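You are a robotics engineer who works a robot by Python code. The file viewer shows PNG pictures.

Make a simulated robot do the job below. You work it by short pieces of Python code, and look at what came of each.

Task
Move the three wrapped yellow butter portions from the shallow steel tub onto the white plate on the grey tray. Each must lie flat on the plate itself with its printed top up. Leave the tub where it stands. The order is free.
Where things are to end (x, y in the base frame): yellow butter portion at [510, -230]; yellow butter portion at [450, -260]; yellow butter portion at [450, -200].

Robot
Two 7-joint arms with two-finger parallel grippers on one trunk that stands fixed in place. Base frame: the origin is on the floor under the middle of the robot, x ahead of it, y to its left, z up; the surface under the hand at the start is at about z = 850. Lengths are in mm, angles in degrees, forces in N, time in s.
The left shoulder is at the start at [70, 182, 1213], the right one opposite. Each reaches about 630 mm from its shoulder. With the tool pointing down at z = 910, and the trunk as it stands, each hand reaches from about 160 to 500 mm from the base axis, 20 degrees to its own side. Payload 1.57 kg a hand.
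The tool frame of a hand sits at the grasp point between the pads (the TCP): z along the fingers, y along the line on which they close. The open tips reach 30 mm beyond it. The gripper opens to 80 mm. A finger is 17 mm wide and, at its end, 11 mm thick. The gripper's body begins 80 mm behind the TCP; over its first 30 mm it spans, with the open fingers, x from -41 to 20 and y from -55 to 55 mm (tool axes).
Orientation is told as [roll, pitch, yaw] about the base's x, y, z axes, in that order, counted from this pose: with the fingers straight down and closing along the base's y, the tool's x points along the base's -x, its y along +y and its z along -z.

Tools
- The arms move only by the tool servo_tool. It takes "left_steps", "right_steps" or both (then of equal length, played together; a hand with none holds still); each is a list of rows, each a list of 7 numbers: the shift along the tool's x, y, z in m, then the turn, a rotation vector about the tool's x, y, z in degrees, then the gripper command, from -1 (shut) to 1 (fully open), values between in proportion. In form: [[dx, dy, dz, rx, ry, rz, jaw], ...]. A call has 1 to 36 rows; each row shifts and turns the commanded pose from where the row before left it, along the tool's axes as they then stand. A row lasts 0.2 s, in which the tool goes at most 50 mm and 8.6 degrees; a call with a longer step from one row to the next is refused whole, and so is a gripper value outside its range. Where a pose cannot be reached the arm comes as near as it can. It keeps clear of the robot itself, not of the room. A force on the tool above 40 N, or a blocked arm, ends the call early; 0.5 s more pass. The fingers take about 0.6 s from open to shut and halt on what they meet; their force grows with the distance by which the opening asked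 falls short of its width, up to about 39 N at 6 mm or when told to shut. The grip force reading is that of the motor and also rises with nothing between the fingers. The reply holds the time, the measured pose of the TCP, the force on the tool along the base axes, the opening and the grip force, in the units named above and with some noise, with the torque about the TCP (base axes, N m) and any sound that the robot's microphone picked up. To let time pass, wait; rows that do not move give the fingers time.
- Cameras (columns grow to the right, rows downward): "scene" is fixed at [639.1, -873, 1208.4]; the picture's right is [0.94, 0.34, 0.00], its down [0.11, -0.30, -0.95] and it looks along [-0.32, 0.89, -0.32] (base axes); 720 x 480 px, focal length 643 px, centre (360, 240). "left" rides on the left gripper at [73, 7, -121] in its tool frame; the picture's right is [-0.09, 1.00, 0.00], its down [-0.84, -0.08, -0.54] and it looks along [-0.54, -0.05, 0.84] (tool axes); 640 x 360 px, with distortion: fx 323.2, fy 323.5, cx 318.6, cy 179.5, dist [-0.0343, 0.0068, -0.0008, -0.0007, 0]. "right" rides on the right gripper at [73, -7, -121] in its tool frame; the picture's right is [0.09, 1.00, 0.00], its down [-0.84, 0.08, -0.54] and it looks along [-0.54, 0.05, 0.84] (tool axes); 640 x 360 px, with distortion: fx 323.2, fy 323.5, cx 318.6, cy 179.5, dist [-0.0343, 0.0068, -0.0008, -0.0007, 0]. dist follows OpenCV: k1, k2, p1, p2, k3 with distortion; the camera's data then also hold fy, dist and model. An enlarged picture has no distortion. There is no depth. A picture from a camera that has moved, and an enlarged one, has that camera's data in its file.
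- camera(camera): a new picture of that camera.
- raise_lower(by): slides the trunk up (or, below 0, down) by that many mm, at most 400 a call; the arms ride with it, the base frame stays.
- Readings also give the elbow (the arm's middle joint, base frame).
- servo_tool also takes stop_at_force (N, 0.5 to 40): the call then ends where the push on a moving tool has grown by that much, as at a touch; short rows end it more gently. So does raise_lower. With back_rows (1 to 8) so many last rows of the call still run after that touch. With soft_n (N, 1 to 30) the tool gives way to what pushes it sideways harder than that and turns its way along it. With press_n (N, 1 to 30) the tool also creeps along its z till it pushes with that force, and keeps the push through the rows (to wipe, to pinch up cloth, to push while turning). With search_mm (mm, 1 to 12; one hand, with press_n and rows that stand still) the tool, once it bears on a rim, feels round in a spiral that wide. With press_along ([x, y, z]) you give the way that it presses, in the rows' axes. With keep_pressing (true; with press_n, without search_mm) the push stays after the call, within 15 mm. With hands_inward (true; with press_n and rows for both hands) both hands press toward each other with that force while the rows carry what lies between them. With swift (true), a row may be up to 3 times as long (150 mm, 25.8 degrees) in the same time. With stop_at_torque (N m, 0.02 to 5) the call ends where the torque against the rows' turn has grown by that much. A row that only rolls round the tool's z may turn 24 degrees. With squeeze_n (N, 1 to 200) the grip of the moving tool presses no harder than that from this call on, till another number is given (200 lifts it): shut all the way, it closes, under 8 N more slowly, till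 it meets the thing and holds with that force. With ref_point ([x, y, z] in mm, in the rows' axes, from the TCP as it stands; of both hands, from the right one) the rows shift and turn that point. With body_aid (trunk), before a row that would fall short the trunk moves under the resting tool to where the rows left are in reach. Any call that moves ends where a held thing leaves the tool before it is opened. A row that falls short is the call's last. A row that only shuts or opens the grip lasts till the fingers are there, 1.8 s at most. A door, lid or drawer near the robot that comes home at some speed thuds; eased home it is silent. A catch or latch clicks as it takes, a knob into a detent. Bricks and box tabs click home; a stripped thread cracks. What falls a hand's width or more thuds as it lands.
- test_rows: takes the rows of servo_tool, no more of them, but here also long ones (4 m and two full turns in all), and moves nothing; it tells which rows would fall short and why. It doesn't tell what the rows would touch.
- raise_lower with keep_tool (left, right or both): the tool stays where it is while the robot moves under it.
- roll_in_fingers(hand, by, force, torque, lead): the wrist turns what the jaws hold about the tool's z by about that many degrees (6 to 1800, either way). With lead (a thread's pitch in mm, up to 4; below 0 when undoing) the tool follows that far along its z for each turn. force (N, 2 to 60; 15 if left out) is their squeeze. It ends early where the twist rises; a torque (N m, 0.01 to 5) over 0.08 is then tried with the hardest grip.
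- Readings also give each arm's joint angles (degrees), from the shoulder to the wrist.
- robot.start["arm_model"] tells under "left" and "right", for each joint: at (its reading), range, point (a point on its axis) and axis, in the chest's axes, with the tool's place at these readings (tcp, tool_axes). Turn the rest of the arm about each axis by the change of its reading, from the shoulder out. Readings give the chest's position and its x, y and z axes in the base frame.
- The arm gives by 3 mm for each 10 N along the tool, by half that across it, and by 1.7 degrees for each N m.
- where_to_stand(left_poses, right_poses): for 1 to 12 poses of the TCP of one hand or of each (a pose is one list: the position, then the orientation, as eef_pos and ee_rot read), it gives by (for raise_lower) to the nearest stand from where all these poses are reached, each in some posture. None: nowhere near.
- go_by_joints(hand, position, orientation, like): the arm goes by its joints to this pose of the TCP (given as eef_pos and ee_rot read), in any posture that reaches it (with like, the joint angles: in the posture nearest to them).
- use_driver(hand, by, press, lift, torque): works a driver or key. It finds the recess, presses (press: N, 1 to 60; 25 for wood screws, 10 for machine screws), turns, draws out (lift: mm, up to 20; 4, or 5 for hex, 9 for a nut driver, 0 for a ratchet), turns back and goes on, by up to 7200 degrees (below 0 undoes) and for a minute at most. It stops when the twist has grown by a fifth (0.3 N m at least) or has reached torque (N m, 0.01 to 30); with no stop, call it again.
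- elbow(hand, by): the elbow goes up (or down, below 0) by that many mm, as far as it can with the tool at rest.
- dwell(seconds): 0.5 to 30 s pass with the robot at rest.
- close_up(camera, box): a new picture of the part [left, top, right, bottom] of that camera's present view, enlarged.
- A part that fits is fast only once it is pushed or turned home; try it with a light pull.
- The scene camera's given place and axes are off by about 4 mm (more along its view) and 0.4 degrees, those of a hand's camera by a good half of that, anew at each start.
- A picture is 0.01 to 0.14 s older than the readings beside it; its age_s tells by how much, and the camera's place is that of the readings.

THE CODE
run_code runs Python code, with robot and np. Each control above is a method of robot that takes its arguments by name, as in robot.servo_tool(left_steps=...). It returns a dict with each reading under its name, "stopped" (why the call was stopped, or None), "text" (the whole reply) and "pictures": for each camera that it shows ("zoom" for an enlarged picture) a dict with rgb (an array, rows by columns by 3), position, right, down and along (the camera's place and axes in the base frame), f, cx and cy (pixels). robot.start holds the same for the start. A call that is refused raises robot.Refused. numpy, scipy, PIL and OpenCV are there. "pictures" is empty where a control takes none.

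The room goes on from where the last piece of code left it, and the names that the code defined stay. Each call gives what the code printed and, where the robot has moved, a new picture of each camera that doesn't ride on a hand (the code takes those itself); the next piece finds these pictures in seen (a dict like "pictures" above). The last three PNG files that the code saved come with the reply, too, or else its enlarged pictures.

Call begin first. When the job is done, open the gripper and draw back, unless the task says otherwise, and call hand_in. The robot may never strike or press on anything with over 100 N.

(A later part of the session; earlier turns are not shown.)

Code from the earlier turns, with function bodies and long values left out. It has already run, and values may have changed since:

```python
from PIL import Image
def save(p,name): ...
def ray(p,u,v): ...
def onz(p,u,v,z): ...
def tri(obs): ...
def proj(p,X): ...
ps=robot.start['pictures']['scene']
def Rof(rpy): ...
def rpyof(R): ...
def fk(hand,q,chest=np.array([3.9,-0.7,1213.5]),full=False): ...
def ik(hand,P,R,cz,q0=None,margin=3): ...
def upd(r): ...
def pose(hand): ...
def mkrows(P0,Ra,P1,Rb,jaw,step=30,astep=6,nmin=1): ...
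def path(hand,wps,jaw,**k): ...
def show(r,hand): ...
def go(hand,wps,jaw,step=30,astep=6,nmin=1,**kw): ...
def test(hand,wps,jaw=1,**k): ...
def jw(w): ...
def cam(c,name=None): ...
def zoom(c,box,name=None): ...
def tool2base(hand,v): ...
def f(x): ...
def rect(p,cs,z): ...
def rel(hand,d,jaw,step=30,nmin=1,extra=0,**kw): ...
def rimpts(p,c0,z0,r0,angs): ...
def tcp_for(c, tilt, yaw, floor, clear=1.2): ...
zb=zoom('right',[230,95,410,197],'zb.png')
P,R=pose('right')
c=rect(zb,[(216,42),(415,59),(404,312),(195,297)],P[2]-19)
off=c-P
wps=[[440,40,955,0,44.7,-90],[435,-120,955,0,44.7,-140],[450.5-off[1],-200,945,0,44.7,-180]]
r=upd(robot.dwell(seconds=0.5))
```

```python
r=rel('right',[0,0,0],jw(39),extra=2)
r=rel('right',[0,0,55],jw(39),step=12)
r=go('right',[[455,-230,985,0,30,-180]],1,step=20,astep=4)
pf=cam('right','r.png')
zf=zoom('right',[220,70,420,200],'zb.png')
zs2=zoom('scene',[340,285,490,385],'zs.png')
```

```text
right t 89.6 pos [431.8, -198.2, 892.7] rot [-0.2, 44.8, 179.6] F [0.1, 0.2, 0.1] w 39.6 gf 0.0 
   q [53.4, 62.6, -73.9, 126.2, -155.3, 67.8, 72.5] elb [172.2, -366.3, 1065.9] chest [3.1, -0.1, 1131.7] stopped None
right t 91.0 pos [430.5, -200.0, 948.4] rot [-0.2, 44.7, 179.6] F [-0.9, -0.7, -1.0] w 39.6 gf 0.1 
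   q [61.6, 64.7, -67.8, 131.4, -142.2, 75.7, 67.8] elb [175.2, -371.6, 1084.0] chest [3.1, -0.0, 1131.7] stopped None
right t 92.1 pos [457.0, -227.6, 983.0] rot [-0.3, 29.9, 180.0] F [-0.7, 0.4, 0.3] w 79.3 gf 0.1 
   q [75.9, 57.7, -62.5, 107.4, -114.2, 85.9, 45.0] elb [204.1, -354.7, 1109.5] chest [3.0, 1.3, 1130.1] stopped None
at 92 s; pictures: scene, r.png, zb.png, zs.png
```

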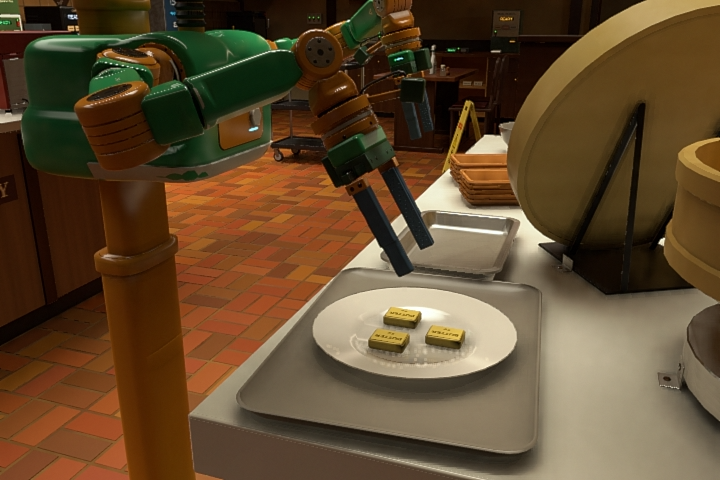

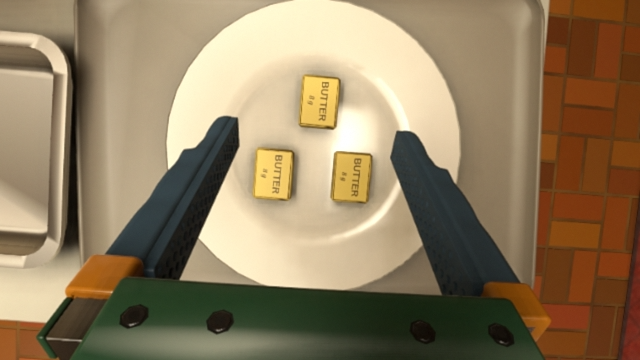

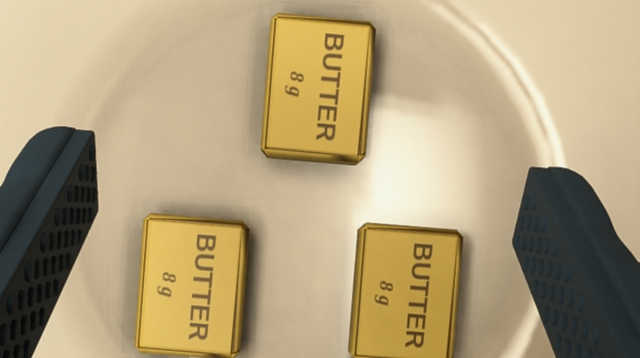

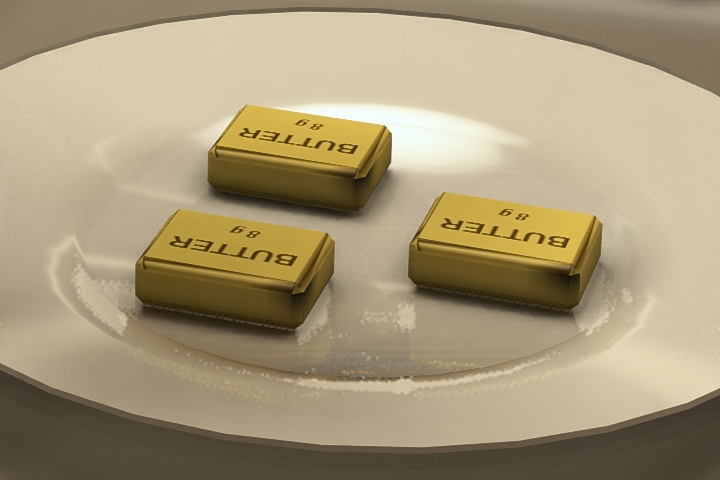

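```python
rect(zf,[(272,11),(377,20),(364,162),(260,153)],875)
rect(zf,[(357,221),(464,230),(452,370),(347,361)],875)
rect(zf,[(144,212),(250,221),(238,358),(135,349)],875)
r=go('right',[[400,-280,1040,0,15,-180]],1,step=20,astep=4)
pe=cam('scene')
a=ps['rgb'][190:470,220:560]; b=pe['rgb'][190:470,220:560]
Image.fromarray(np.hstack([a,b,np.clip(np.abs(a.astype(int)-b)*3,0,255).astype(np.uint8)])).save('cmp.png')
```

```text
centre [ 505.9 -229.2  875. ] sides [29.4, 39.6, 29.4, 39.4] angles [-89.5, 179.6, 90.1, -0.3]
centre [ 449.5 -258.7  875. ] sides [30.6, 40.2, 30.3, 39.9] angles [-90.0, -179.7, 89.5, 0.7]
centre [ 447.6 -198.3  875. ] sides [29.7, 38.9, 29.1, 38.6] angles [-90.1, 179.5, 89.4, 0.4]
right t 93.6 pos [398.7, -281.7, 1042.2] rot [0.1, 15.3, 180.0] F [-0.2, 0.6, -0.2] w 79.3 gf 0.0 
   q [90.0, 62.4, -59.7, 98.1, -95.0, 107.5, 33.0] elb [187.6, -366.6, 1144.4] chest [2.1, -0.7, 1132.9] stopped None
at 94 s; pictures: scene, cmp.png
```

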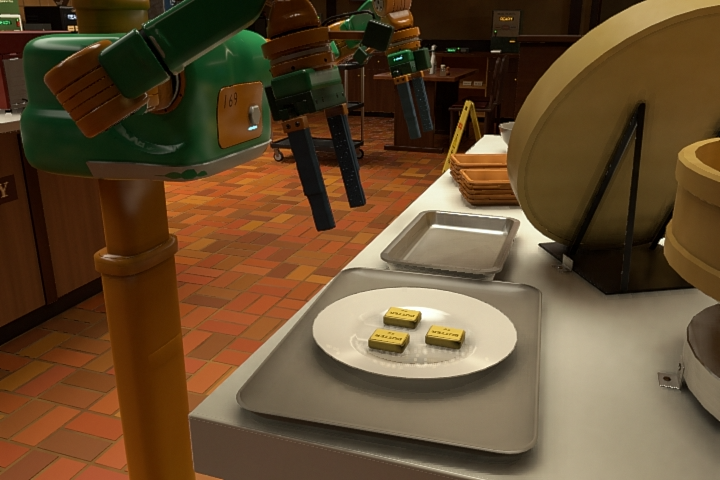

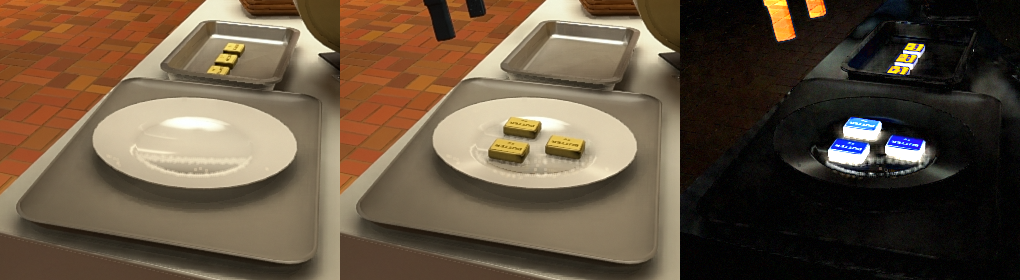

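Request:
hand_in()

```text
Handed in.
```

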